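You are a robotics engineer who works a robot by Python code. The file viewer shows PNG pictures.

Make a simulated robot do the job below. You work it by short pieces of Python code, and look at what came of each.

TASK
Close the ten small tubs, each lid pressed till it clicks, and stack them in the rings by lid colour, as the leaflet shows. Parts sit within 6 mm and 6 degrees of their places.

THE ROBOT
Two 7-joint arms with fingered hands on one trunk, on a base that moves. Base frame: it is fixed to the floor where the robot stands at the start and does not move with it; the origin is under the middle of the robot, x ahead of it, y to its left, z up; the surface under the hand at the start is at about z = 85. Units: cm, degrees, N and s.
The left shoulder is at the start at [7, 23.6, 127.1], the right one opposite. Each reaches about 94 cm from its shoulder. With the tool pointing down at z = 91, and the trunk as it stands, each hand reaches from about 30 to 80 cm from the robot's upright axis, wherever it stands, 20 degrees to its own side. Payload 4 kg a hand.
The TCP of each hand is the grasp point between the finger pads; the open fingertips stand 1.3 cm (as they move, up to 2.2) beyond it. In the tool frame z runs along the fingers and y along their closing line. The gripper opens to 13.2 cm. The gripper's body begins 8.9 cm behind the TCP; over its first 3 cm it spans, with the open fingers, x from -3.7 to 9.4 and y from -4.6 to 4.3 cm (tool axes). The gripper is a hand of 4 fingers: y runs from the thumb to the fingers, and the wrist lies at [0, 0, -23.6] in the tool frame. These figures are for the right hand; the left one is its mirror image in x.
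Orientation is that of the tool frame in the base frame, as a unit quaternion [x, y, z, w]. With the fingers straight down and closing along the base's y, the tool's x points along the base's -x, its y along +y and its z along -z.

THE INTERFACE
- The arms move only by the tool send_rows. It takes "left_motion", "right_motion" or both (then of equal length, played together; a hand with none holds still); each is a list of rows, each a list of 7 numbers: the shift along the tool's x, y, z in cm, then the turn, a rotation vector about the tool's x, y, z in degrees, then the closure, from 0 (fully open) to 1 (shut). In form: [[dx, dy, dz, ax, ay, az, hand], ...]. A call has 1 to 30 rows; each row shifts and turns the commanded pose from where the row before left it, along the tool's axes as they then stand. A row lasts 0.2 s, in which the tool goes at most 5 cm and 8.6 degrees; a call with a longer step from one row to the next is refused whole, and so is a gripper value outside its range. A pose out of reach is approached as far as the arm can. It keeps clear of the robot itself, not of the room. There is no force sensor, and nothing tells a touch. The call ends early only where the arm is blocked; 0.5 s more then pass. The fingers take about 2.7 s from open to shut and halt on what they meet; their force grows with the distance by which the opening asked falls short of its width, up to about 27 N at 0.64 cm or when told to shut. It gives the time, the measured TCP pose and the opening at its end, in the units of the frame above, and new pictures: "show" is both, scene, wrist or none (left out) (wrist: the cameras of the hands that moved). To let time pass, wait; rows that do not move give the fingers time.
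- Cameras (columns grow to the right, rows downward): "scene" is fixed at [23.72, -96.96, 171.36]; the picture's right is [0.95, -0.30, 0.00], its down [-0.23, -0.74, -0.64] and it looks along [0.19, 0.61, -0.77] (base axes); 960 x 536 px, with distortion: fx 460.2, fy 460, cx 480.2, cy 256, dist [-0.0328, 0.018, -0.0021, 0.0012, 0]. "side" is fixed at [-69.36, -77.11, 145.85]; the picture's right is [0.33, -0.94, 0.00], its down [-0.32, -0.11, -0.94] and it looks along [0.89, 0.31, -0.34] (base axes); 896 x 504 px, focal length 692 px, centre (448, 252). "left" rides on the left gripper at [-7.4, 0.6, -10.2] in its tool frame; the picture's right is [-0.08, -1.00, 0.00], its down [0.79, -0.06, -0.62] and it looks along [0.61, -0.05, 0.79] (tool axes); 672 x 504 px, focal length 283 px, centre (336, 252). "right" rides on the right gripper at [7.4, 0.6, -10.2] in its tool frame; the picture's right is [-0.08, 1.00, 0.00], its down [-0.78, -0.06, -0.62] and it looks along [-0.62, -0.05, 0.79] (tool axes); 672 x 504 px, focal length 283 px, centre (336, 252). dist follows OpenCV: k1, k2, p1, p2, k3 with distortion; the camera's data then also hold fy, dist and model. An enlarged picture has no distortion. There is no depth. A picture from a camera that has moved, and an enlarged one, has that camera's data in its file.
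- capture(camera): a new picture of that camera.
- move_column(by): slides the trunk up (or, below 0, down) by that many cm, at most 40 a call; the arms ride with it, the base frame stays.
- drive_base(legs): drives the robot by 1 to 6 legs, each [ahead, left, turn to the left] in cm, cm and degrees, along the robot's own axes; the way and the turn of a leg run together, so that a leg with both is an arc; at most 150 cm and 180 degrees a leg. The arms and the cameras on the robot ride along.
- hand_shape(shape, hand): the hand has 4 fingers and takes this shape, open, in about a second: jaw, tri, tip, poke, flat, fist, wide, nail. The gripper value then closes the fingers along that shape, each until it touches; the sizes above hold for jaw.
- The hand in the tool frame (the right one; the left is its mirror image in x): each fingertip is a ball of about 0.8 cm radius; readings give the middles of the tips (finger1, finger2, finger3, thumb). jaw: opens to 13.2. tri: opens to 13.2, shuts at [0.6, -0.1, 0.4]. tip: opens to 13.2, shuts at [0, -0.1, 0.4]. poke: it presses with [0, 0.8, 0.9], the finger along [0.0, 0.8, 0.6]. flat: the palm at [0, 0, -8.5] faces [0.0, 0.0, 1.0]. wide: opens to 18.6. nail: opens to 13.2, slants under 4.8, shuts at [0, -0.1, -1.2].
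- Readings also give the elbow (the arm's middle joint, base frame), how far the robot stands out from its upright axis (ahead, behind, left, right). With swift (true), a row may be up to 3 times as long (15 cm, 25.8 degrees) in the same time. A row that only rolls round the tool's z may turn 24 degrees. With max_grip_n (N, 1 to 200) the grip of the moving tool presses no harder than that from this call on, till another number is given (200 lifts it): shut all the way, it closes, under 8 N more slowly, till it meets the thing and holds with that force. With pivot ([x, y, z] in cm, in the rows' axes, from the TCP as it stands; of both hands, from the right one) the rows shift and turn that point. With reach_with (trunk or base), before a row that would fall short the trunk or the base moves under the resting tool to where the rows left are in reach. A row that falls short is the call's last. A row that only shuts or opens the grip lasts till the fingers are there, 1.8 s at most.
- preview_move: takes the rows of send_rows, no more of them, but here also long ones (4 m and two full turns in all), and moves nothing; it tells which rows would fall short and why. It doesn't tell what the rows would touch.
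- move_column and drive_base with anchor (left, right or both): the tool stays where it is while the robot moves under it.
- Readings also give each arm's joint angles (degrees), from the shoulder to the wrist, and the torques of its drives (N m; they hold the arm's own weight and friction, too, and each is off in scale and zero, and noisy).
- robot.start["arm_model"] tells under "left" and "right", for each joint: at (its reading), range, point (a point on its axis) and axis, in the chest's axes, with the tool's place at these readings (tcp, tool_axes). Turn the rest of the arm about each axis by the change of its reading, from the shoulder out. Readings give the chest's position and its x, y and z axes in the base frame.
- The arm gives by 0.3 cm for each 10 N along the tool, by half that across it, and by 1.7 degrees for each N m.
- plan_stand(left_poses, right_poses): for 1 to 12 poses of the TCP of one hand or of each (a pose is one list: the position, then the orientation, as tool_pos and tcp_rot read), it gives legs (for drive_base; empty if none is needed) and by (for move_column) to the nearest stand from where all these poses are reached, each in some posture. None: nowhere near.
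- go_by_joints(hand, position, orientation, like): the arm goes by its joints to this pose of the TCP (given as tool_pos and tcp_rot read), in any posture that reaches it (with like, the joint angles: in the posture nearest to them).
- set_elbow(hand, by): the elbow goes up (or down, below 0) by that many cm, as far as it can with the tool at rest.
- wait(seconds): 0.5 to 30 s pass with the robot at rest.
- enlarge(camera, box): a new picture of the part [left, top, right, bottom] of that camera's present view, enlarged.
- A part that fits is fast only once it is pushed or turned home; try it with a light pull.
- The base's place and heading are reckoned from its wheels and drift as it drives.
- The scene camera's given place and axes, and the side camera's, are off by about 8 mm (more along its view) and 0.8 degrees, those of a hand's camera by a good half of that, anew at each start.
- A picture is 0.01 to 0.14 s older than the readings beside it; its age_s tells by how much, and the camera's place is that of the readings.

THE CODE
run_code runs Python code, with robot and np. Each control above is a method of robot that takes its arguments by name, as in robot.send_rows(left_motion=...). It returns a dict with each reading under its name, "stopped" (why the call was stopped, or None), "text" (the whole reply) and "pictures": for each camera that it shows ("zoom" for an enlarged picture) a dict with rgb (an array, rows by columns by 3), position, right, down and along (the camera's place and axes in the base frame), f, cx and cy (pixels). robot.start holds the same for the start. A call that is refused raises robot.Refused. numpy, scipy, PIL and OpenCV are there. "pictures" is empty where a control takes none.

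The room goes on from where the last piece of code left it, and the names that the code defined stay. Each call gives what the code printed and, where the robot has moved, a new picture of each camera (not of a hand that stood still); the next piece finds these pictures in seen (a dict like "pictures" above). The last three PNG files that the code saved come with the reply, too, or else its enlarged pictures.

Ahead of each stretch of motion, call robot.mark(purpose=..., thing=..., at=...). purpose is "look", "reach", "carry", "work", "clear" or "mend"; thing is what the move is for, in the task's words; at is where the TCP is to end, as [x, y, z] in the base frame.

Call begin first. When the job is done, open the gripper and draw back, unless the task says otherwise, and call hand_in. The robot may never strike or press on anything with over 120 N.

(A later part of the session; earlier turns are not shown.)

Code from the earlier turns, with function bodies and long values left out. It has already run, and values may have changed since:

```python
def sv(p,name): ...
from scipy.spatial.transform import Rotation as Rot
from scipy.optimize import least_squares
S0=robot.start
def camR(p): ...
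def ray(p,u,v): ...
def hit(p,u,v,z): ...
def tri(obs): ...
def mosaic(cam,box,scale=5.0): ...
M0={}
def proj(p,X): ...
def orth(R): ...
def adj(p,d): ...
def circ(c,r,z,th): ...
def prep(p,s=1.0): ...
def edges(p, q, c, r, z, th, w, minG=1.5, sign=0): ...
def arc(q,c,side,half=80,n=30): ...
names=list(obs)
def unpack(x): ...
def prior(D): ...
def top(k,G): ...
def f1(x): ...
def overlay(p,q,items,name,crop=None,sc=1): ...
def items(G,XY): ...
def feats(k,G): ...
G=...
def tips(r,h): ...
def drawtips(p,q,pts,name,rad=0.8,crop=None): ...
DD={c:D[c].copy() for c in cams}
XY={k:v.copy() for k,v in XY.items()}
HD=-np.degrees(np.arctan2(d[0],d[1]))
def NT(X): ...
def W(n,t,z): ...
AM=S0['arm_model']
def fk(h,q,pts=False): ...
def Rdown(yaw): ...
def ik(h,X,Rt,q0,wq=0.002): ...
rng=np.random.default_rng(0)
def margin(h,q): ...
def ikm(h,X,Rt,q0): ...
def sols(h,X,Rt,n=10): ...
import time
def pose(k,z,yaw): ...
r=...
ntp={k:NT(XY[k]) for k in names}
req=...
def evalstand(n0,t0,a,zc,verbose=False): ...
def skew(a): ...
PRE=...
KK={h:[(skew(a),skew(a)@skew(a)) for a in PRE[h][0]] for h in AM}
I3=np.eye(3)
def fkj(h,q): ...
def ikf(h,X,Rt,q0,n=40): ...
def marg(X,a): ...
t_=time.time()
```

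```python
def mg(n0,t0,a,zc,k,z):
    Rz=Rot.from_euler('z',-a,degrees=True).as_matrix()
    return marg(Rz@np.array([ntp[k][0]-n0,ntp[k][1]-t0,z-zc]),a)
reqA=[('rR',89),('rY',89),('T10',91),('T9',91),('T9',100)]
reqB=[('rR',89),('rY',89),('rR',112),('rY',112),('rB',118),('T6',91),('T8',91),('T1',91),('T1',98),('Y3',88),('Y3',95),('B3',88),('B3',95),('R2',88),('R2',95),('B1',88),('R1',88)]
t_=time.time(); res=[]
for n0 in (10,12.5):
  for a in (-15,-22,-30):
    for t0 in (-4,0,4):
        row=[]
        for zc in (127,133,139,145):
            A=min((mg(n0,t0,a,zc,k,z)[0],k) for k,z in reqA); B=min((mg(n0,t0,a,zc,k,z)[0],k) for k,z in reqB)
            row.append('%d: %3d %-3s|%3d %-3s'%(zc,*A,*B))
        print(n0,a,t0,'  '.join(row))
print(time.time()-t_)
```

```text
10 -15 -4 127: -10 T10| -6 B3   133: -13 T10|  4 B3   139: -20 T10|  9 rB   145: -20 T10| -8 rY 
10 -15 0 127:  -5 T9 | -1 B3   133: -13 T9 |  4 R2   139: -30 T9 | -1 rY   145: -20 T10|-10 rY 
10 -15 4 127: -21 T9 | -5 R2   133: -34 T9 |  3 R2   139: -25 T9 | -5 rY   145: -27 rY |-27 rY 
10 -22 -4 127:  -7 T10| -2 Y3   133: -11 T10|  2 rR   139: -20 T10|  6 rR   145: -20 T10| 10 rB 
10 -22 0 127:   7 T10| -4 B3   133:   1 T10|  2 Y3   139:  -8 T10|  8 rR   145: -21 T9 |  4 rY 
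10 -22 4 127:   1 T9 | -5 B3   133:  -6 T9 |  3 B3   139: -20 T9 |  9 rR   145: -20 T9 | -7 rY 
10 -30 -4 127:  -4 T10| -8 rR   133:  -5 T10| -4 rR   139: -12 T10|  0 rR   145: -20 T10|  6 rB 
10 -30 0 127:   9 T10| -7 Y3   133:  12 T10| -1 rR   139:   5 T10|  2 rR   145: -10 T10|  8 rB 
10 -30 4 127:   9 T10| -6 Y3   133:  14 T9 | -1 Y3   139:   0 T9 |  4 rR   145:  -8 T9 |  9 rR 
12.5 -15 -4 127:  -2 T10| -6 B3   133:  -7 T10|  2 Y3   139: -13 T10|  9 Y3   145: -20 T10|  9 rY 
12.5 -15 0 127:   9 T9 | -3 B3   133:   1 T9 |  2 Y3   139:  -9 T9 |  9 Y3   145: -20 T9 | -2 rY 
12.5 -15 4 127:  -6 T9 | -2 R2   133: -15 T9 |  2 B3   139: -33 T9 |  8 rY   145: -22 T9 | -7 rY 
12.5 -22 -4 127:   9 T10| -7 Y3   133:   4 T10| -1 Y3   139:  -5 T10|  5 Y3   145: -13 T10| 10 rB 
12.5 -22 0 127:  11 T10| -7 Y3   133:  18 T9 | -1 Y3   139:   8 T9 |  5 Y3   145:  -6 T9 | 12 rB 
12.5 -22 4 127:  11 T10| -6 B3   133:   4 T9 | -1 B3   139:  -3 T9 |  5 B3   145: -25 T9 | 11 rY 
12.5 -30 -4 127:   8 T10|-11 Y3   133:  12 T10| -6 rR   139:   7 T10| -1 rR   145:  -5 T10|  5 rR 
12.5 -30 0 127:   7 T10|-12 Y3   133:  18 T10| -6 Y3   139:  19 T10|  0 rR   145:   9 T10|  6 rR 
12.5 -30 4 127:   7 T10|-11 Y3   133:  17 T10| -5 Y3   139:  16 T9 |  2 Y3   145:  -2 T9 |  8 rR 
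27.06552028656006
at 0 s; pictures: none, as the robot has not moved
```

```python
robot.mark(purpose='reach',thing='the tubs, lids and rings',at=[56.5,-37.5,124])
r=robot.move_column(by=12); 
r=robot.drive_base(legs=[[12.8,0,-46.4]]); print(r['text'])
last=r
```

```text
t: 4.4
left_tool_pos: [57.17, -37.9, 123.74]
left_tcp_rot: [0.394, 0.919, 0.003, -0.001]
left_opening: 13.19
left_shape: jaw
left_fingertips: [[-2.28, 7.49, 0.54], [-0.04, 7.39, 0.46], [2.29, 7.36, 0.57], [-0.03, -7.58, 0.39]]
left_joint angles: [134.1, 15.4, -127.7, 94.8, -63.1, 40.1, -105.3]
left_joint torques: [24.53, 3.41, 8.93, -4.18, -0.2, 0.04, 0.21]
left_elbow: [56.23, -8.3, 161.21]
right_tool_pos: [21.55, -52.89, 121.78]
right_tcp_rot: [0.395, 0.919, 0.002, -0.001]
right_opening: 13.17
right_shape: jaw
right_fingertips: [[2.32, 7.4, 0.5], [-0.01, 7.34, 0.55], [-2.33, 7.34, 0.43], [0.02, -7.51, 0.45]]
right_joint angles: [-20.5, 142.5, 29.1, 131.0, -52.6, 32.7, 75.9]
right_joint torques: [15.44, 6.98, 4.62, -3.98, 0.03, -0.07, -0.02]
right_elbow: [-6.25, -49.43, 164.76]
trunk travel left (down, up): [-87.0, 7.0]
robot x, y, heading: [11.51, -5.39, -46.4]
stands out: [65.1, 28.8, 37.9, 51.8]
chest position: [12.06, -5.82, 139.03]
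chest axes: [[0.6882, -0.7255, -0.0043], [0.7255, 0.6882, 0.0015], [0.0019, -0.0041, 1.0]]
at 4 s; pictures: scene, right, left, side
```

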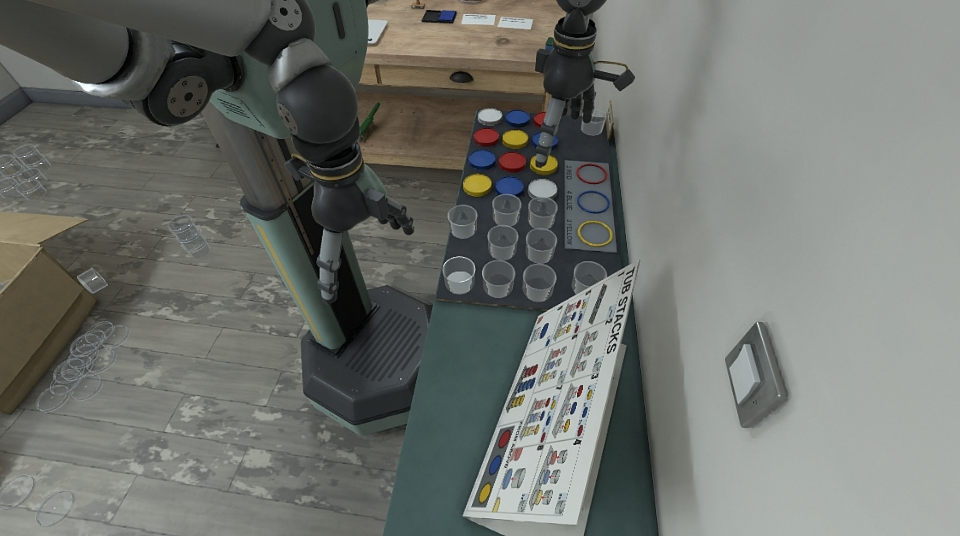

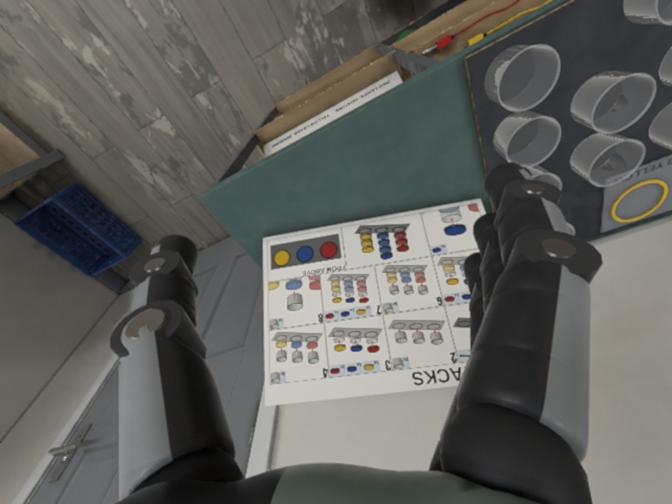

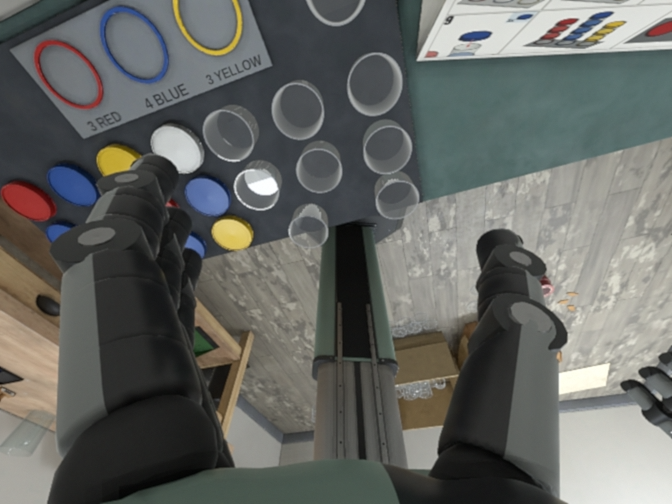

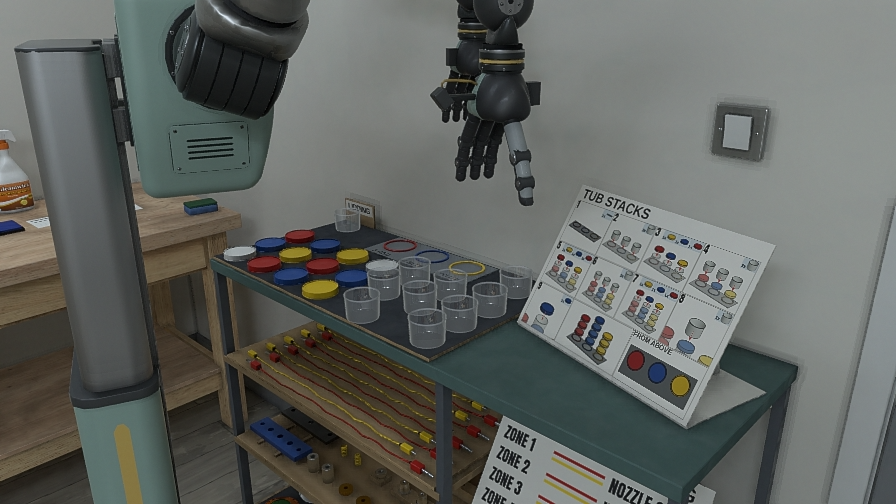

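```python
GG=dict(G); Z0=GG['z0']
present=set(names)
def pose_of(r,h='left'): return np.array(r[h+'_tool_pos'],float),Rot.from_quat(r[h+'_tcp_rot']).as_matrix()
def locate(p,keys,d0,ws=(8,4,2.5),extra=()):
    d=np.array(d0,float); cs=[]
    for k in keys:
        for ft in feats(k,GG): cs.append((XY[k],)+ft)
    cs+=list(extra)
    for w in ws:
        q=adj(p,d); E=[]
        for c,sd,r,z,sg,hf in cs:
            if (np.r_[c,z]-q['position'])@q['along']<5: continue
            th,uv,n,st=edges(p,q,c,r,z,arc(q,c,sd,hf,24),w,sign=sg)
            if len(th)>3: E.append((circ(c,r,z,th),uv,n))
        Xs=np.concatenate([e[0] for e in E]); U=np.concatenate([e[1] for e in E]); N=np.concatenate([e[2] for e in E])
        s=least_squares(lambda x:np.r_[((proj(adj(p,x),Xs)-U)*N).sum(1),(x-d0)*0.3],d,loss='cauchy',f_scale=0.7); d=s.x
    return d,np.median(np.abs(s.fun[:-6])),len(Xs)
mL=mosaic('left',[0,0,470,270],2.5); mR=mosaic('right',[420,0,672,260],2.5)
dL=locate(mL,['rR','rB','rY','T1','T2','T3','T4','T5','T6','T7','T8','T9','W2','B4','Y3','R1','B2'],np.zeros(6),(10,8,5,3,2.5)); print(dL)
dR=locate(mR,['rY','T6','T7','T4','T5'],np.r_[-0.4,0.45,0.06,-0.05,-0.55,-0.39],(10,8,5,3,2.5)); print(dR)
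overlay(mL,adj(mL,dL[0]),items(GG,XY),'a.png')
overlay(mR,adj(mR,dR[0]),items(GG,XY),'b.png')
m=mosaic('side',[420,100,560,215],5.5); 
drawtips(m,adj(m,DD['side']),np.r_[tips(last,'right'),tips(last,'left')],'c.png')
```

```text
(array([-0.11,  0.27,  0.18, -0.08, -0.15,  0.39]), np.float64(0.4794644735252401), 703)
(array([-0.14,  0.28,  0.28,  0.15, -0.15, -0.28]), np.float64(0.2578770838715989), 231)
at 4 s; pictures: a.png, b.png, c.png
```

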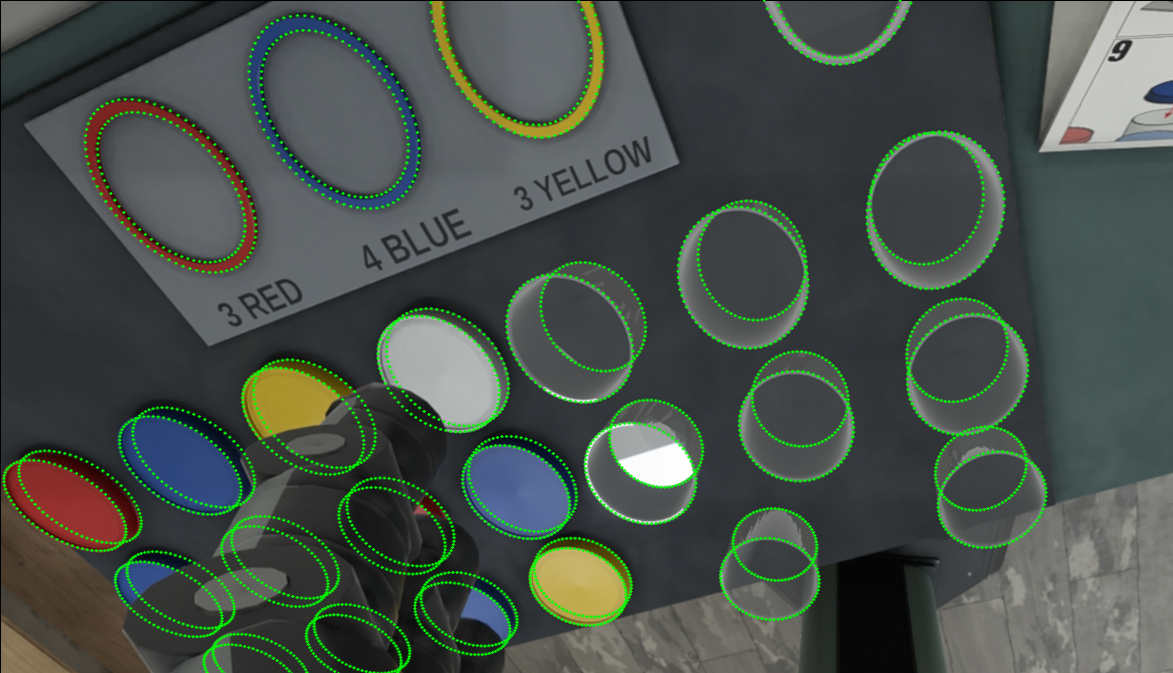

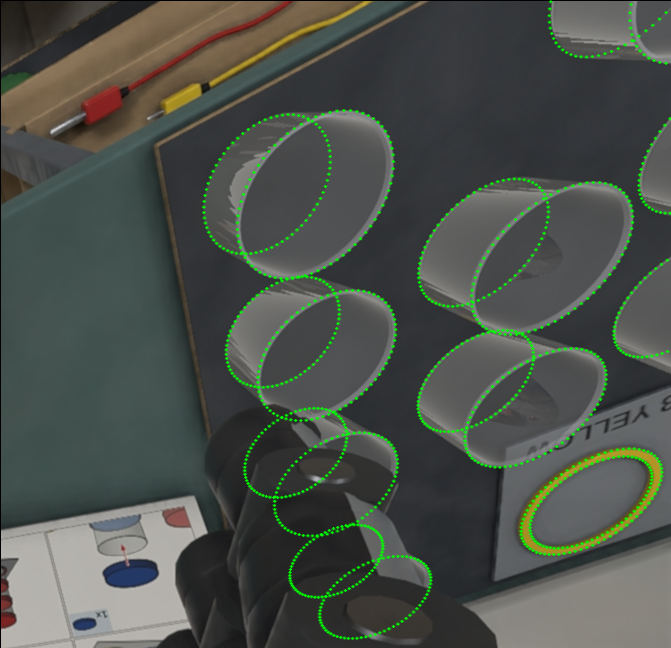

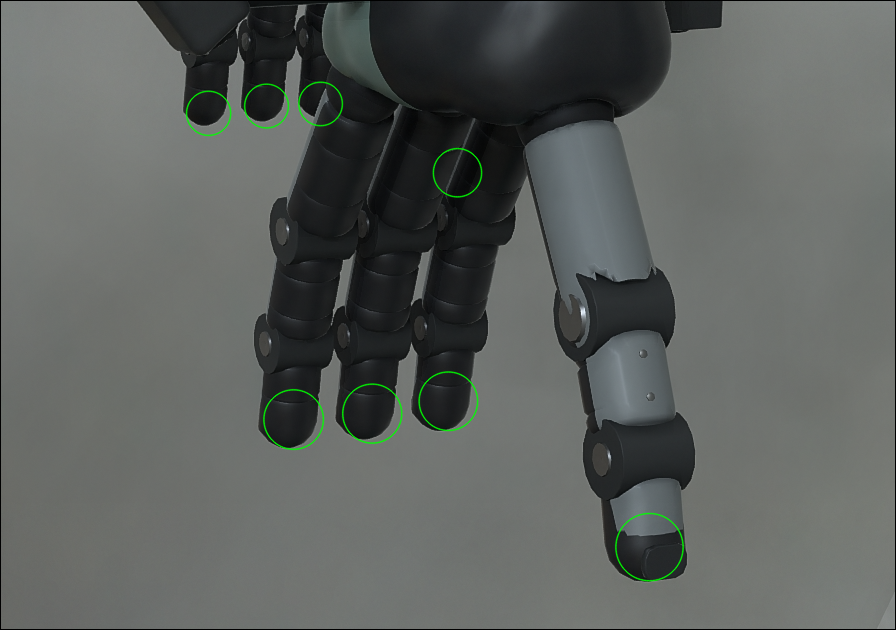

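```python
OFF=NT([-0.15,0.3,0.15])   # world minus reported, table axes
X_,R_=pose_of(last); CMD={'p':X_.copy(),'R':R_.copy(),'c':0.0}
RW=Rdown(HD+180)
def poly(pts,rad):
    pts=[np.array(p,float) for p in pts]; out=[pts[0]]
    for i in range(1,len(pts)-1):
        a,b,c=pts[i-1],pts[i],pts[i+1]; r=rad[i-1] if hasattr(rad,'__len__') else rad
        la,lc=np.linalg.norm(a-b),np.linalg.norm(c-b)
        r1=min(r,la*(0.95 if i==1 else 0.5)); r2=min(r,lc*(0.95 if i==len(pts)-2 else 0.5))
        p0=b+(a-b)/la*r1; p2=b+(c-b)/lc*r2
        for u in np.linspace(0,1,12): out.append((1-u)**2*p0+2*u*(1-u)*b+u*u*p2)
    out.append(pts[-1]); return np.array(out)
def sample(path,vmax,acc,v0,v1,nmin=1):
    s=np.r_[0,np.cumsum(np.linalg.norm(np.diff(path,axis=0),axis=1))]; L=s[-1]
    if L<1e-6: return np.repeat(path[:1],nmin,0)
    ss=np.linspace(0,L,400); v=np.minimum(vmax,np.minimum(np.sqrt(v0**2+2*acc*ss),np.sqrt(v1**2+2*acc*0.7*(L-ss))))
    T=np.r_[0,np.cumsum(np.diff(ss)/((v[1:]+v[:-1])/2))]; n=max(nmin,int(np.ceil(T[-1])))
    sk=np.interp(np.linspace(0,T[-1],n+1)[1:],T,ss)
    return np.c_[[np.interp(sk,s,path[:,k]) for k in range(3)]].T
def rep(ntz): return W(*(np.array(ntz,float)-OFF))
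def cur(): return NT(CMD['p'])+OFF
def mkrows(way,c=None,R=None,rad=4,vmax=4.2,acc=1.1,v0=0.6,v1=0.4,nmin=1,cspan=(0,0.7),rotvec=None):
    pts=sample(poly([CMD['p']]+[rep(w) for w in way],rad),vmax,acc,v0,v1,nmin); n=len(pts)
    if rotvec is None: rotvec=np.zeros(3) if R is None else np.degrees(Rot.from_matrix(CMD['R'].T@R).as_rotvec())
    p=CMD['p']; Rk=CMD['R']; rows=[]
    for i in range(n):
        u=np.clip(((i+1)/n-cspan[0])/(cspan[1]-cspan[0]),0,1)
        ci=CMD['c'] if c is None else CMD['c']+(c-CMD['c'])*u
        rows.append([float(v) for v in np.r_[Rk.T@(pts[i]-p),rotvec/n,ci]]); p=pts[i]; Rk=Rk@Rot.from_rotvec(np.radians(rotvec/n)).as_matrix()
    return rows
LOG=[]
def send(rows,show=None,**kw):
    global last
    for i in range(0,len(rows),30):
        part=rows[i:i+30]
        if show: kw['show']=show
        r=robot.send_rows(left_motion=part,**kw); last=r
        for w in part:
            CMD['p']=CMD['p']+CMD['R']@np.array(w[:3]); CMD['R']=CMD['R']@Rot.from_rotvec(np.radians(w[3:6])).as_matrix(); CMD['c']=w[6]
        LOG.append((dict(CMD),{k:v for k,v in r.items() if k!='pictures'}))
        if r['stopped']: print('STOPPED',r['stopped']); status(); raise RuntimeError(r['stopped'])
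    return r
def status(r=None):
    r=r or last; X,R=pose_of(r)
    print('t %.1f at'%r['t'],NT(X)+OFF,'meas-cmd',NT(X-CMD['p']),'rot err',NT(np.degrees(Rot.from_matrix(R@RW.T).as_rotvec())),'open',r['left_opening'],'c %.2f'%CMD['c'],'q',np.round(r['left_joint angles']),'chest z',r['chest position'][2])
def go(way,**kw):
    sk={k:kw.pop(k) for k in ('show','max_grip_n','reach_with') if k in kw}
    r=send(mkrows(way,**kw),**sk); status(); return r
def grip(c,n=1,**kw):
    r=send([[0,0,0,0,0,0,c]]*n,**kw); status(); print('   tips',np.array(r['left_fingertips']).tolist()); return r
def mark(purpose,thing,ntz): robot.mark(purpose=purpose,thing=thing,at=[round(float(v),1) for v in rep(ntz)])
rv=np.degrees(Rot.from_matrix(CMD['R'].T@RW).as_rotvec()); ang=np.linalg.norm(rv); print(rv)
rv2=rv/ang*(ang-360); print(rv2)
rows=mkrows([[72,-12,112],[*ntp['T9'],103],[*ntp['T9'],97]],c=0.33,rotvec=rv2,nmin=25,rad=8,cspan=(0,0.6))
print(len(rows)); print(robot.preview_move(left_motion=rows+[[0,0,7,0,0,0,0.33]])['text'])
```

```text
[ -0.26  -0.44 157.94]
[   0.33    0.56 -202.06]
25
every row is in reach
left fingertips at the last pose, as now bent (base frame): [[60.8, -51.3, 89.7], [62.8, -52.3, 89.7], [64.9, -53.2, 89.7], [69.1, -38.6, 89.7]]
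at 4 s; pictures: scene, side
```

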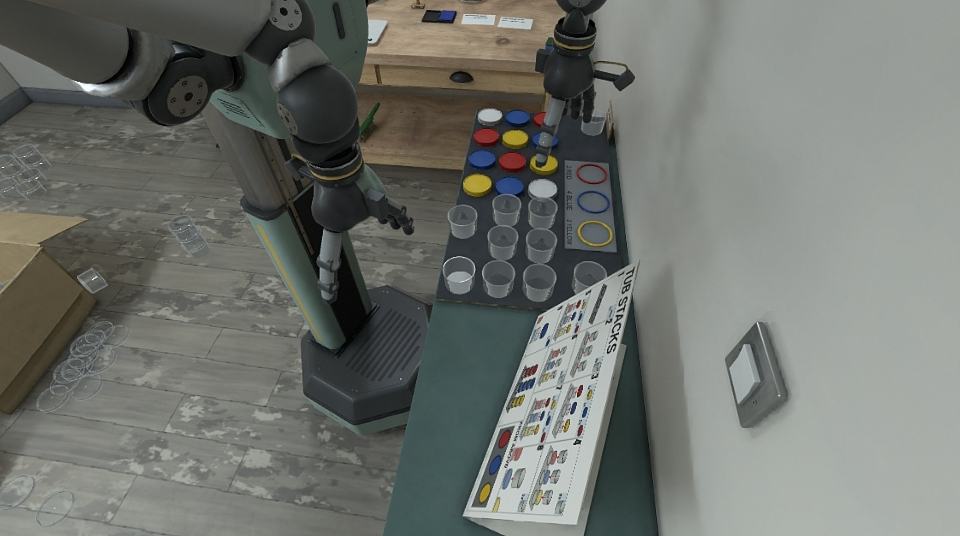

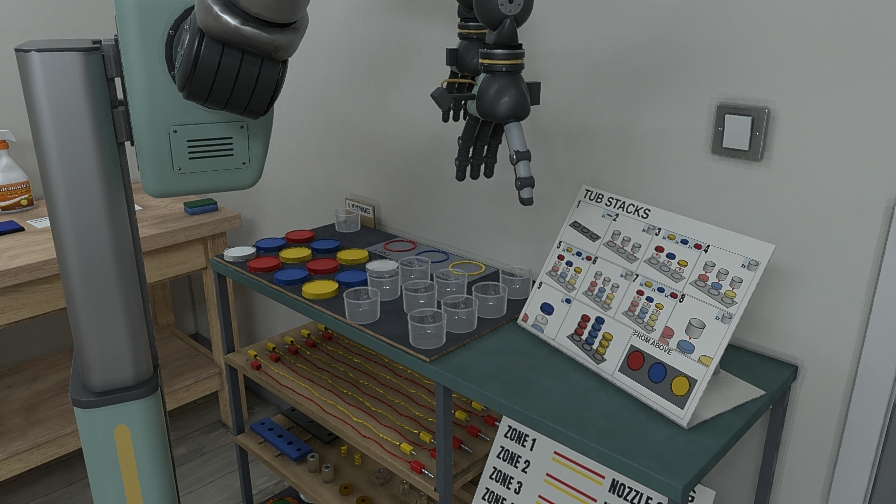

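```python
mark('reach','tub',[*ntp['T9'],95.5])
r=go([[72,-12,112],[*ntp['T9'],103],[*ntp['T9'],95.5]],c=0.32,rotvec=rv2,nmin=25,rad=8,cspan=(0,0.6))
print(r['left_fingertips'])
m=mosaic('side',[450,170,570,310],4); drawtips(m,adj(m,DD['side']),tips(last,'left'),'a.png')
m=mosaic('scene',[540,170,660,300],4); drawtips(m,adj(m,DD['scene']),tips(last,'left'),'b.png')
```

```text
t 10.6 at [ 78.61 -13.98  95.99] meas-cmd [0.02 0.19 0.49] rot err [-0.05  0.22 -0.24] open 8.79 c 0.32 q [  83.    6. -105.   41.  -75.    7.   59.] chest z 139.03
[[-2.25, 5.29, 0.45], [-0.02, 5.28, 0.48], [2.35, 5.32, 0.51], [0.05, -5.44, 0.42]]
at 11 s; pictures: scene, left, side, a.png, b.png
```

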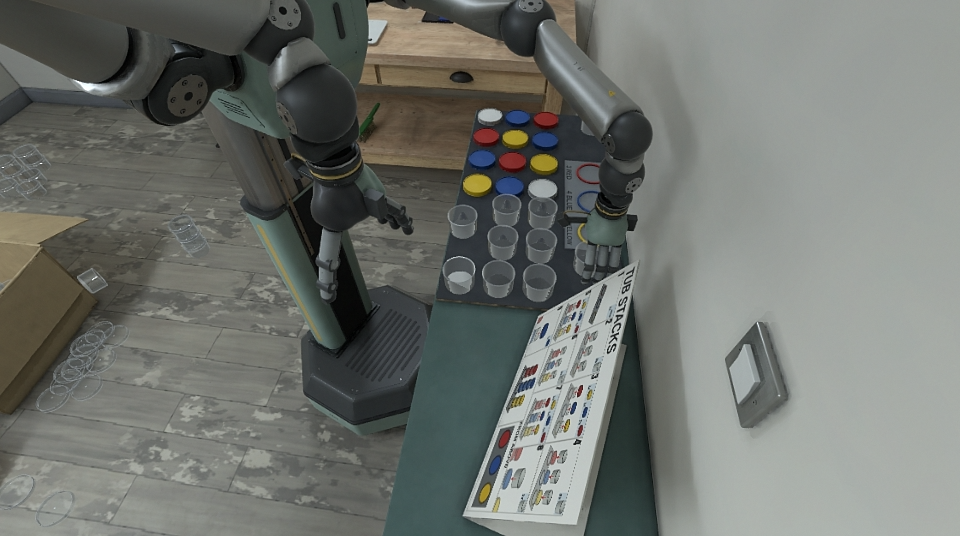

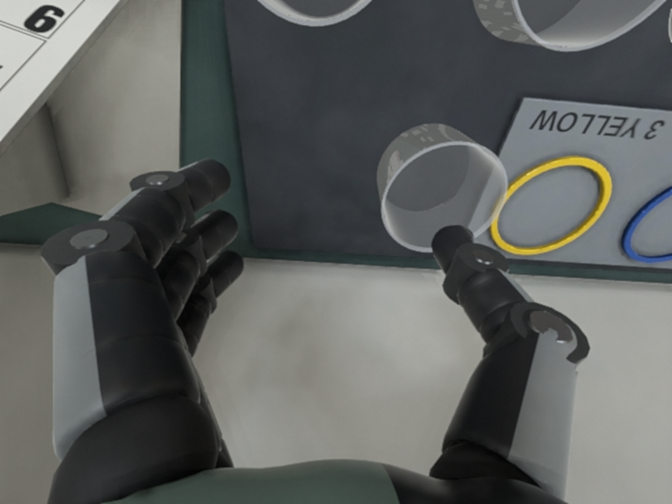

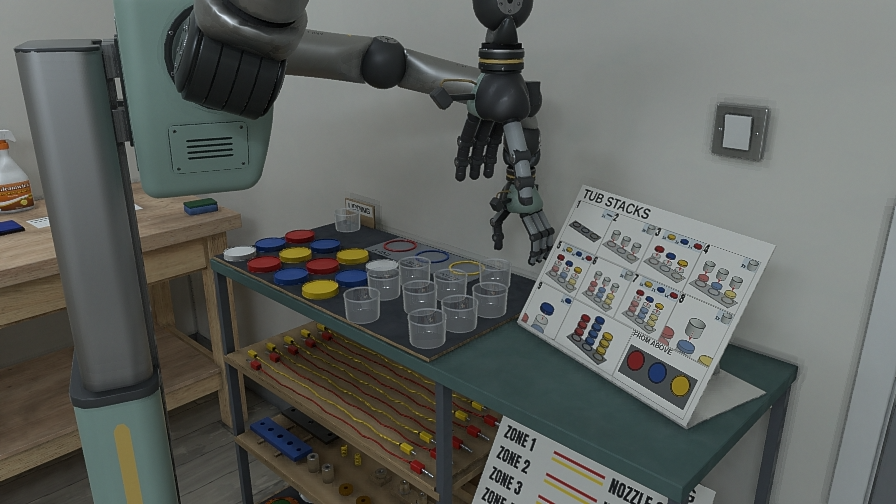

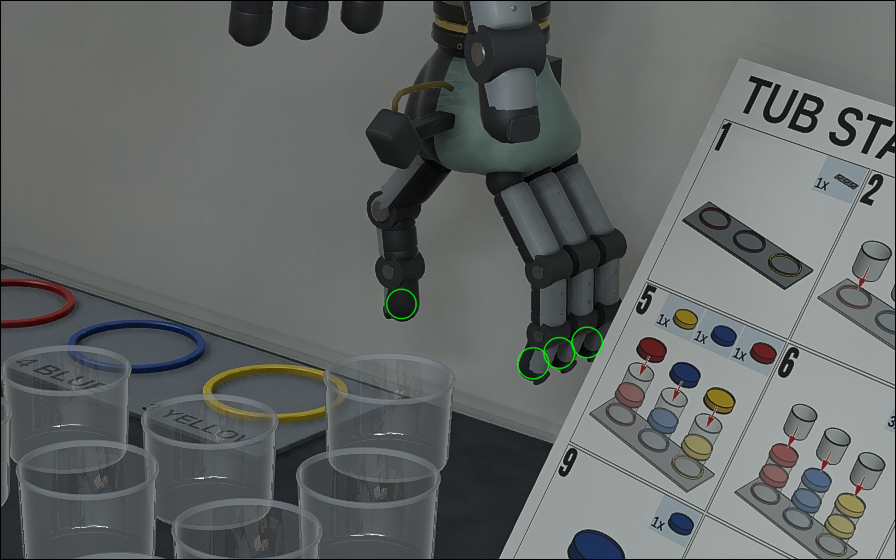

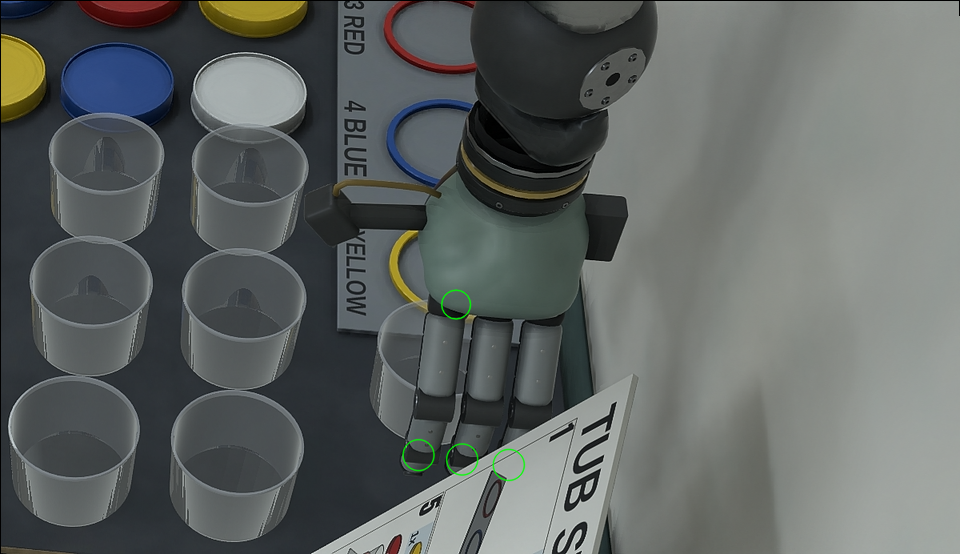

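```python
print(last['text'])
c=robot.capture(camera='left'); print(c['text']); p=c['pictures']['left']; print({k:v for k,v in p.items() if k!='rgb'})
X,R=pose_of(last); print(X+R@np.array([-7.4,0.6,-10.2]))
def fitobj(views,k,xy0,dz=0,ws=(10,6,4,2.5),fts=None,free_z=False):
    x=np.r_[xy0,dz].astype(float); fts=fts or feats(k,GG)
    for w in ws:
        E=[]
        for p,q in views:
            for sd,r,z,sg,hf in fts:
                th,uv,n,st=edges(p,q,x[:2],r,z+x[2],arc(q,x[:2],sd,hf,30),w,sign=sg)
                if len(th)>3: E.append((q,r,z,th,uv,n))
        f=lambda y:np.r_[np.concatenate([((proj(q,circ(y[:2],r,z+y[2],th))-uv)*n).sum(1) for q,r,z,th,uv,n in E]),(y[2]-dz)*(0.1 if free_z else 1000)]
        s=least_squares(f,x,loss='cauchy',f_scale=0.7); x=s.x
    return x,np.median(np.abs(s.fun))
def views(boxes=None):
    boxes=boxes or {'scene':[435,95,645,315],'side':[215,170,545,365]}
    out=[]
    for c,b in boxes.items():
        m=mosaic(c,b,5.5); out.append((m,adj(m,DD[c])))
    return out
V=views()
g=hit(adj(seen['side'],DD['side']),495.5,265,91)[:2]; print(NT(g))
x,e=fitobj(V,'T9',g); print('T9',NT(x),e); T9new=x[:2]
for k in names:
    if k!='T9':
        y,e=fitobj(V,k,XY[k],ws=(4,2.5)); print(k,NT(y[:2]-XY[k]),round(e,2),end='; ')
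overlay(*V[1],[(T9new,GG['rt'],Z0+GG['ht']),(T9new,GG['rb'],Z0)],'a.png',crop=(1100,300,1810,900),sc=1.5)
```

```text
t: 10.6
left_tool_pos: [66.0, -45.45, 95.84]
left_tcp_rot: [0.977, -0.213, -0.002, 0.0]
left_opening: 8.79
left_shape: jaw
left_fingertips: [[-2.25, 5.29, 0.45], [-0.02, 5.28, 0.48], [2.35, 5.32, 0.51], [0.05, -5.44, 0.42]]
left_joint angles: [83.4, 5.6, -104.7, 40.9, -74.8, 7.2, 59.0]
left_joint torques: [30.22, 1.22, 7.49, -2.2, 0.1, 0.27, 0.01]
left_elbow: [57.89, -18.74, 134.28]
right_tool_pos: [21.4, -52.83, 121.72]
right_tcp_rot: [0.395, 0.919, 0.001, -0.001]
right_opening: 13.17
right_shape: jaw
right_fingertips: [[2.32, 7.4, 0.5], [-0.01, 7.34, 0.55], [-2.33, 7.34, 0.43], [0.02, -7.51, 0.45]]
right_joint angles: [-20.5, 142.5, 29.1, 131.0, -52.6, 32.8, 75.8]
right_joint torques: [14.95, 6.83, 4.45, -4.45, -0.03, 0.0, 0.04]
right_elbow: [-6.25, -49.43, 164.76]
left joints allow a turn about the tool's z of: [260.0, -130.0]
trunk travel left (down, up): [-87.0, 7.0]
robot x, y, heading: [11.51, -5.39, -46.4]
stands out: [72.3, 28.8, 31.8, 51.6]
chest position: [12.14, -5.64, 139.03]
chest axes: [[0.6882, -0.7255, -0.0037], [0.7255, 0.6882, 0.0006], [0.0021, -0.0031, 1.0]]
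taken
{'position': array([ 59.06, -42.9 , 106.01]), 'right': array([0.34, 0.94, 0.  ]), 'down': array([ 0.74, -0.27,  0.61]), 'along': array([ 0.58, -0.21, -0.79]), 'f': 282.9, 'cx': 336.0, 'cy': 252.0, 'age_s': 0.107}
[ 59.06 -42.92 106.07]
[78.55 -8.39]
T9 [78.97 -8.02 -0.  ] 0.26748024348850086
T1 [0.   0.02] 0.24; T2 [0.01 0.01] 0.24; T3 [ 0. -0.] 0.23; T4 [0. 0.] 0.24; T5 [ 0. -0.] 0.24; T6 [-0. -0.] 0.25; T7 [ 0. -0.] 0.25; T8 [ 0. -0.] 0.25; T10 [0.01 0.02] 0.26; W1 [-0.01  0.02] 0.27; B1 [0.03 0.02] 0.59; R1 [0.   0.02] 0.58; R2 [ 0.03 -0.07] 0.65; Y1 [-0.  0.] 0.5; B2 [ 0.04 -0.04] 0.47; B3 [0.04 0.12] 0.26; R3 [ 0.03 -0.05] 0.61; Y2 [0.   0.01] 0.72; Y3 [-0.01  0.03] 0.54; B4 [ 0.05 -0.09] 0.83; W2 [0.03 0.  ] 0.56; rR [-0.    0.02] 0.5; rB [-0.    0.01] 0.58; rY [-0.03 -0.05] 0.55;
at 11 s; pictures: a.png
```

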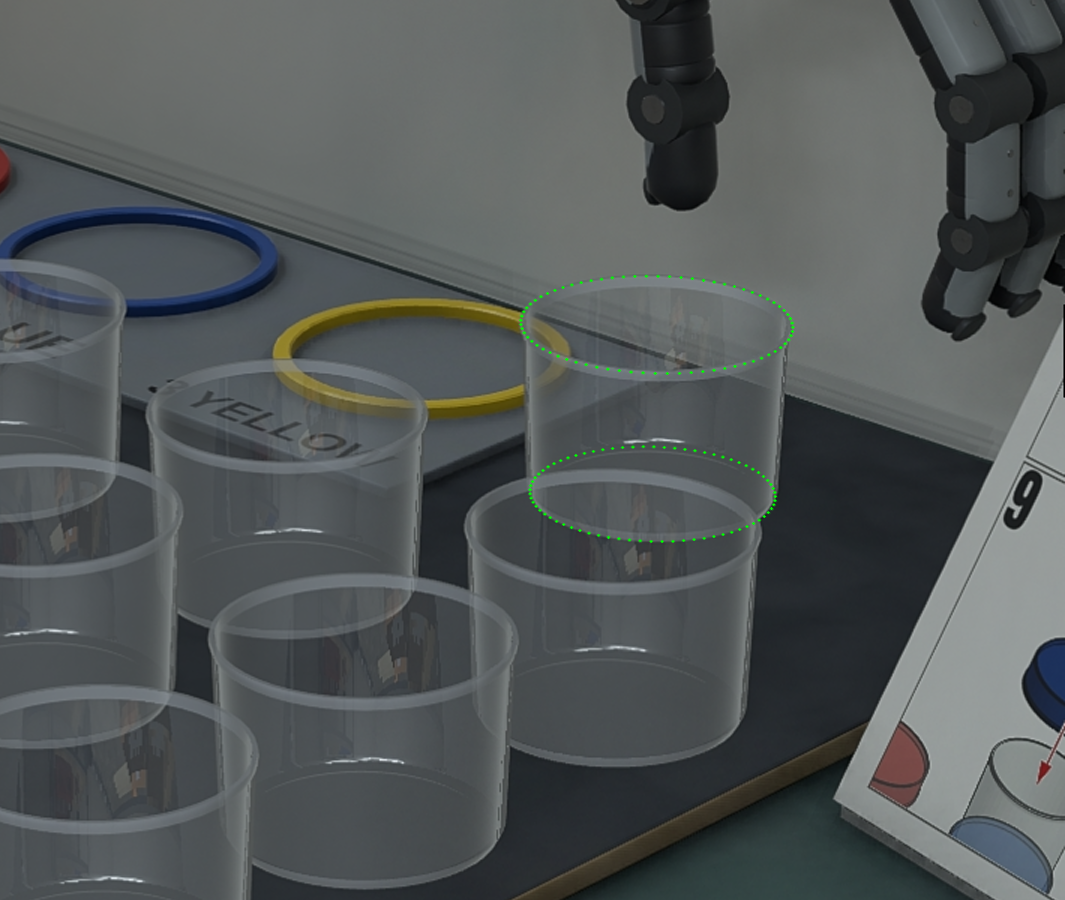

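```python
XY['T9']=T9new; ntp['T9']=NT(T9new)
mL2=mosaic('left',[240,0,672,290],2.0)
d2=locate(mL2,['rB','rY','T5','T8','T9'],np.r_[-0.15,0.3,0.15,0,0,0.3],(14,10,6,3,2.5)); print(d2)
overlay(mL2,adj(mL2,d2[0]),[it for it in items(GG,XY) if NT(it[0])[0]>65 and NT(it[0])[1]<15],'a.png')
CAL=[(M0['left'],DD['left'],S0,0),(mL,dL[0],LOG and None,1),(mL2,d2[0],last,1)]
for m,d,_,_ in CAL:
    R=orth(camR(m)); print('cam pos corr (n,t,z)',NT(d[:3]),'rot corr',NT(d[3:]),' in cam axes',R@d[:3],R@d[3:])
m=mosaic('side',[480,215,560,275],6); drawtips(m,adj(m,DD['side']),tips(last,'left'),'b.png')
m=mosaic('scene',[570,245,630,290],6); drawtips(m,adj(m,DD['scene']),tips(last,'left'),'c.png')
```

```text
(array([-0.4 , -0.38,  0.01,  0.57, -0.32,  0.24]), np.float64(0.47775144560200106), 91)
cam pos corr (n,t,z) [0.08 0.03 0.04] rot corr [-0.07 -0.03  0.31]  in cam axes [ 0.02 -0.04 -0.08] [-0.01  0.26 -0.2 ]
cam pos corr (n,t,z) [-0.21  0.21  0.18] rot corr [-0.01 -0.17  0.39]  in cam axes [-0.13  0.32  0.02] [ 0.16  0.21 -0.33]
cam pos corr (n,t,z) [-0.2  -0.51  0.01] rot corr [ 0.65 -0.05  0.24]  in cam axes [-0.49 -0.18 -0.16] [-0.1   0.66  0.21]
at 11 s; pictures: a.png, b.png, c.png
```

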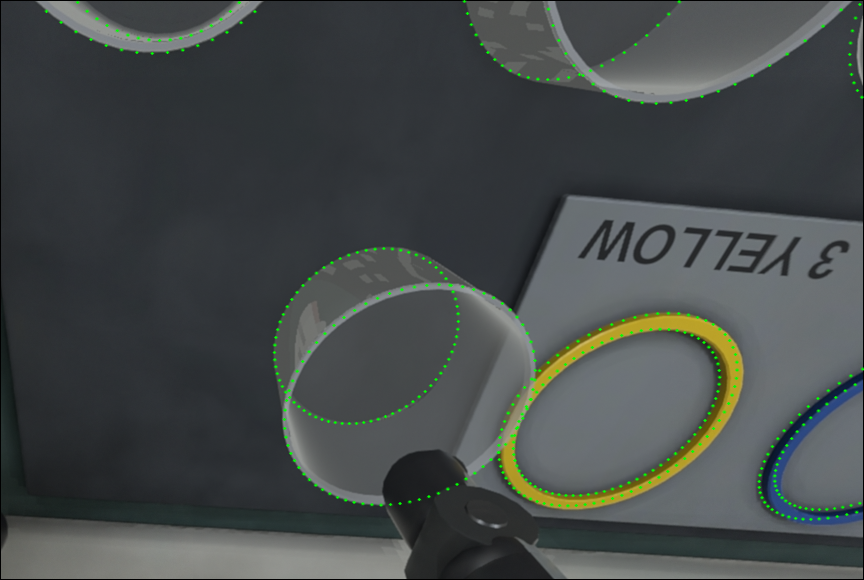

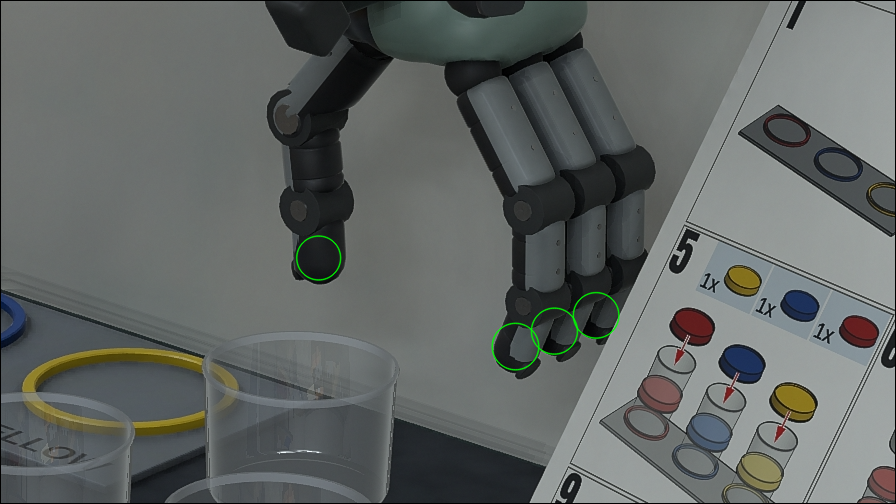

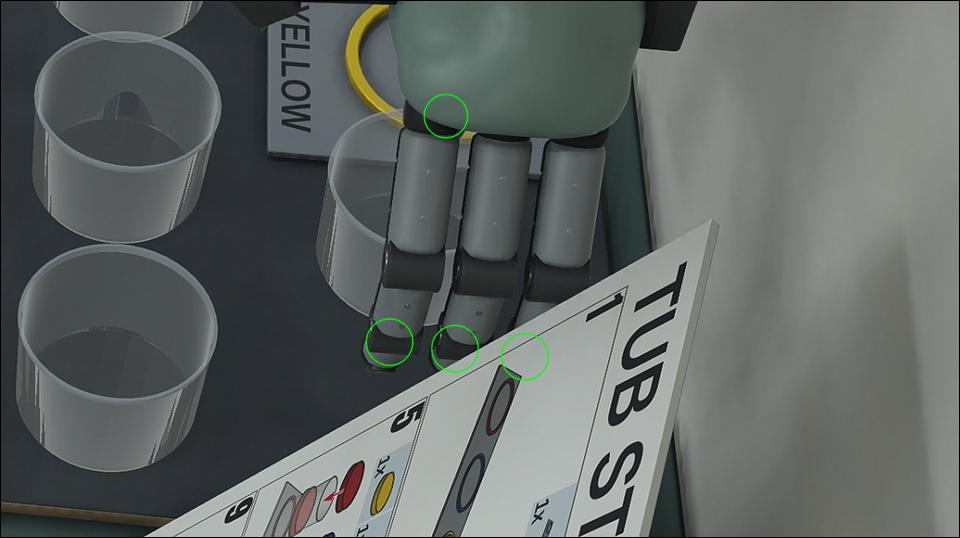

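```python
OFF=np.array([-0.15,-0.1,-0.1]); BIAS=NT(pose_of(last)[0]-CMD['p'])
def rep(ntz): return W(*(np.array(ntz,float)-OFF-BIAS))
def cur(): return NT(CMD['p'])+OFF+BIAS
def meas(): return NT(pose_of(last)[0])+OFF
def mark(purpose,thing,ntz): robot.mark(purpose=purpose,thing=thing,at=[round(float(v),1) for v in W(*(np.array(ntz,float)-OFF))])
ZT=89.65
mark('reach','tub',[*ntp['T9'],ZT])
go([[*ntp['T9'],94.6],[*ntp['T9'],ZT]],rad=1.8,vmax=2.0)
V=views({'scene':[545,225,625,300],'side':[455,235,545,315]})
x,e=fitobj(V,'T9',XY['T9'],ws=(5,3)); print(NT(x),e)
sv(V[1][0],'a.png')
```

```text
t 13.2 at [79.01 -8.15 89.44] meas-cmd [0.06 0.06 0.28] rot err [-0.05  0.22 -0.24] open 8.79 c 0.32 q [  79.   14. -107.   48.  -68.    5.   58.] chest z 138.86
[78.97 -8.   -0.  ] 0.33143560814146145
at 13 s; pictures: scene, left, side, a.png
```

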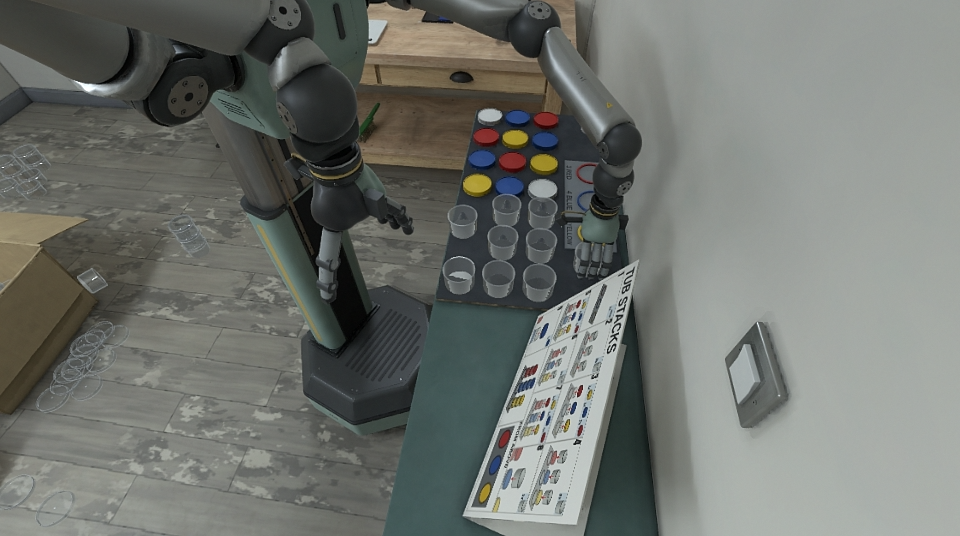

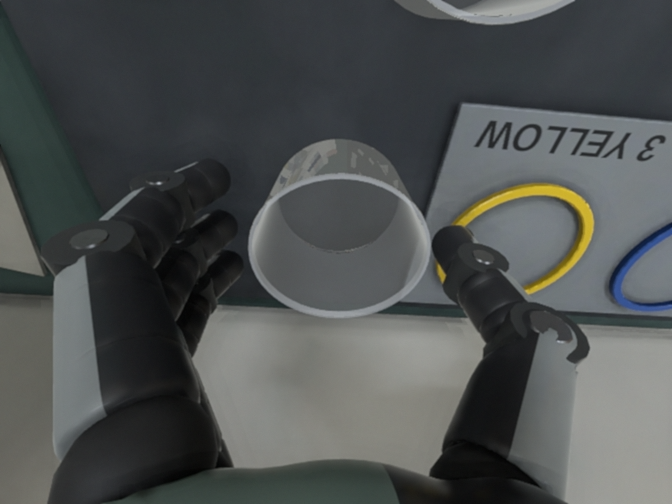

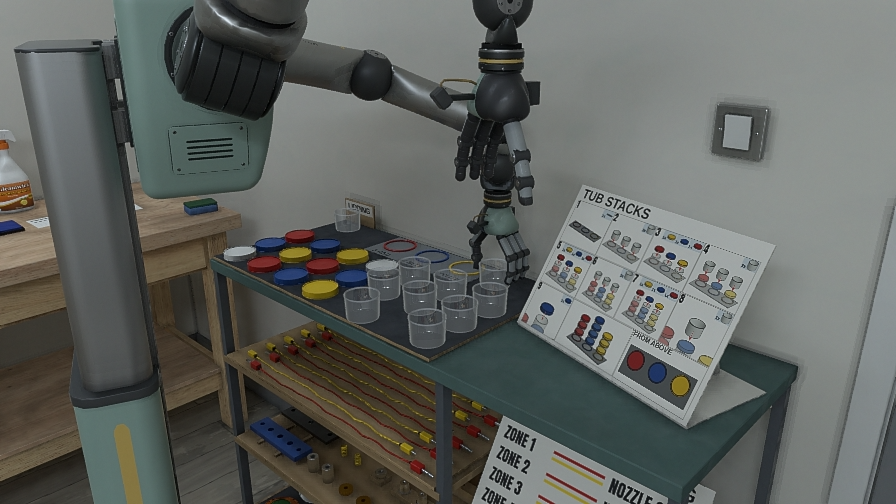

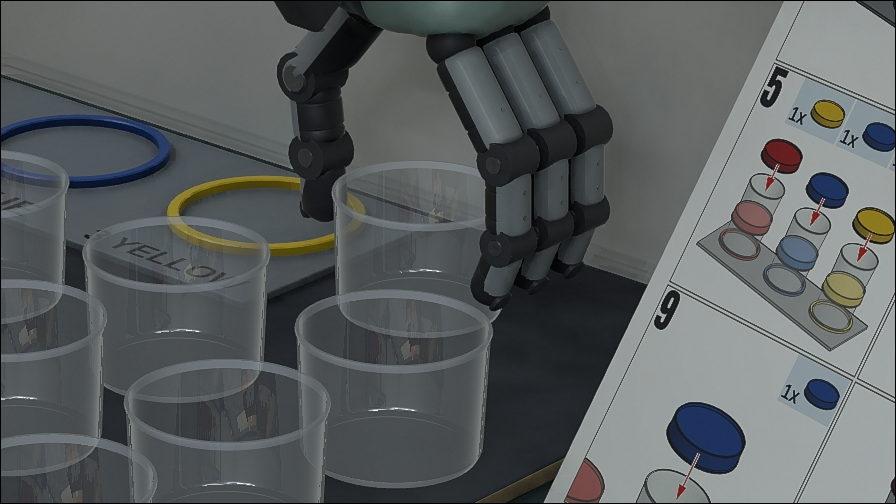

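```python
grip(1.0,max_grip_n=8)
V=views({'scene':[545,225,625,300],'side':[455,235,545,315]})
x,e=fitobj(V,'T9',XY['T9'],ws=(6,3),free_z=True); print(NT(x),e)
sv(V[1][0],'a.png')
hp=mosaic('left',[200,110,480,340],2.0); sv(hp,'b.png')
```

```text
t 15.1 at [79.02 -8.16 89.45] meas-cmd [0.06 0.05 0.29] rot err [-0.05  0.22 -0.24] open 6.26 c 1.00 q [  79.   14. -107.   48.  -68.    5.   58.] chest z 138.86
   tips [[-2.33, 3.17, 0.56], [0.0, 3.9, 0.51], [2.28, 3.15, 0.52], [0.0, -4.53, 0.45]]
[78.97 -7.86  0.  ] 0.24981757108358132
at 15 s; pictures: scene, left, side, a.png, b.png
```

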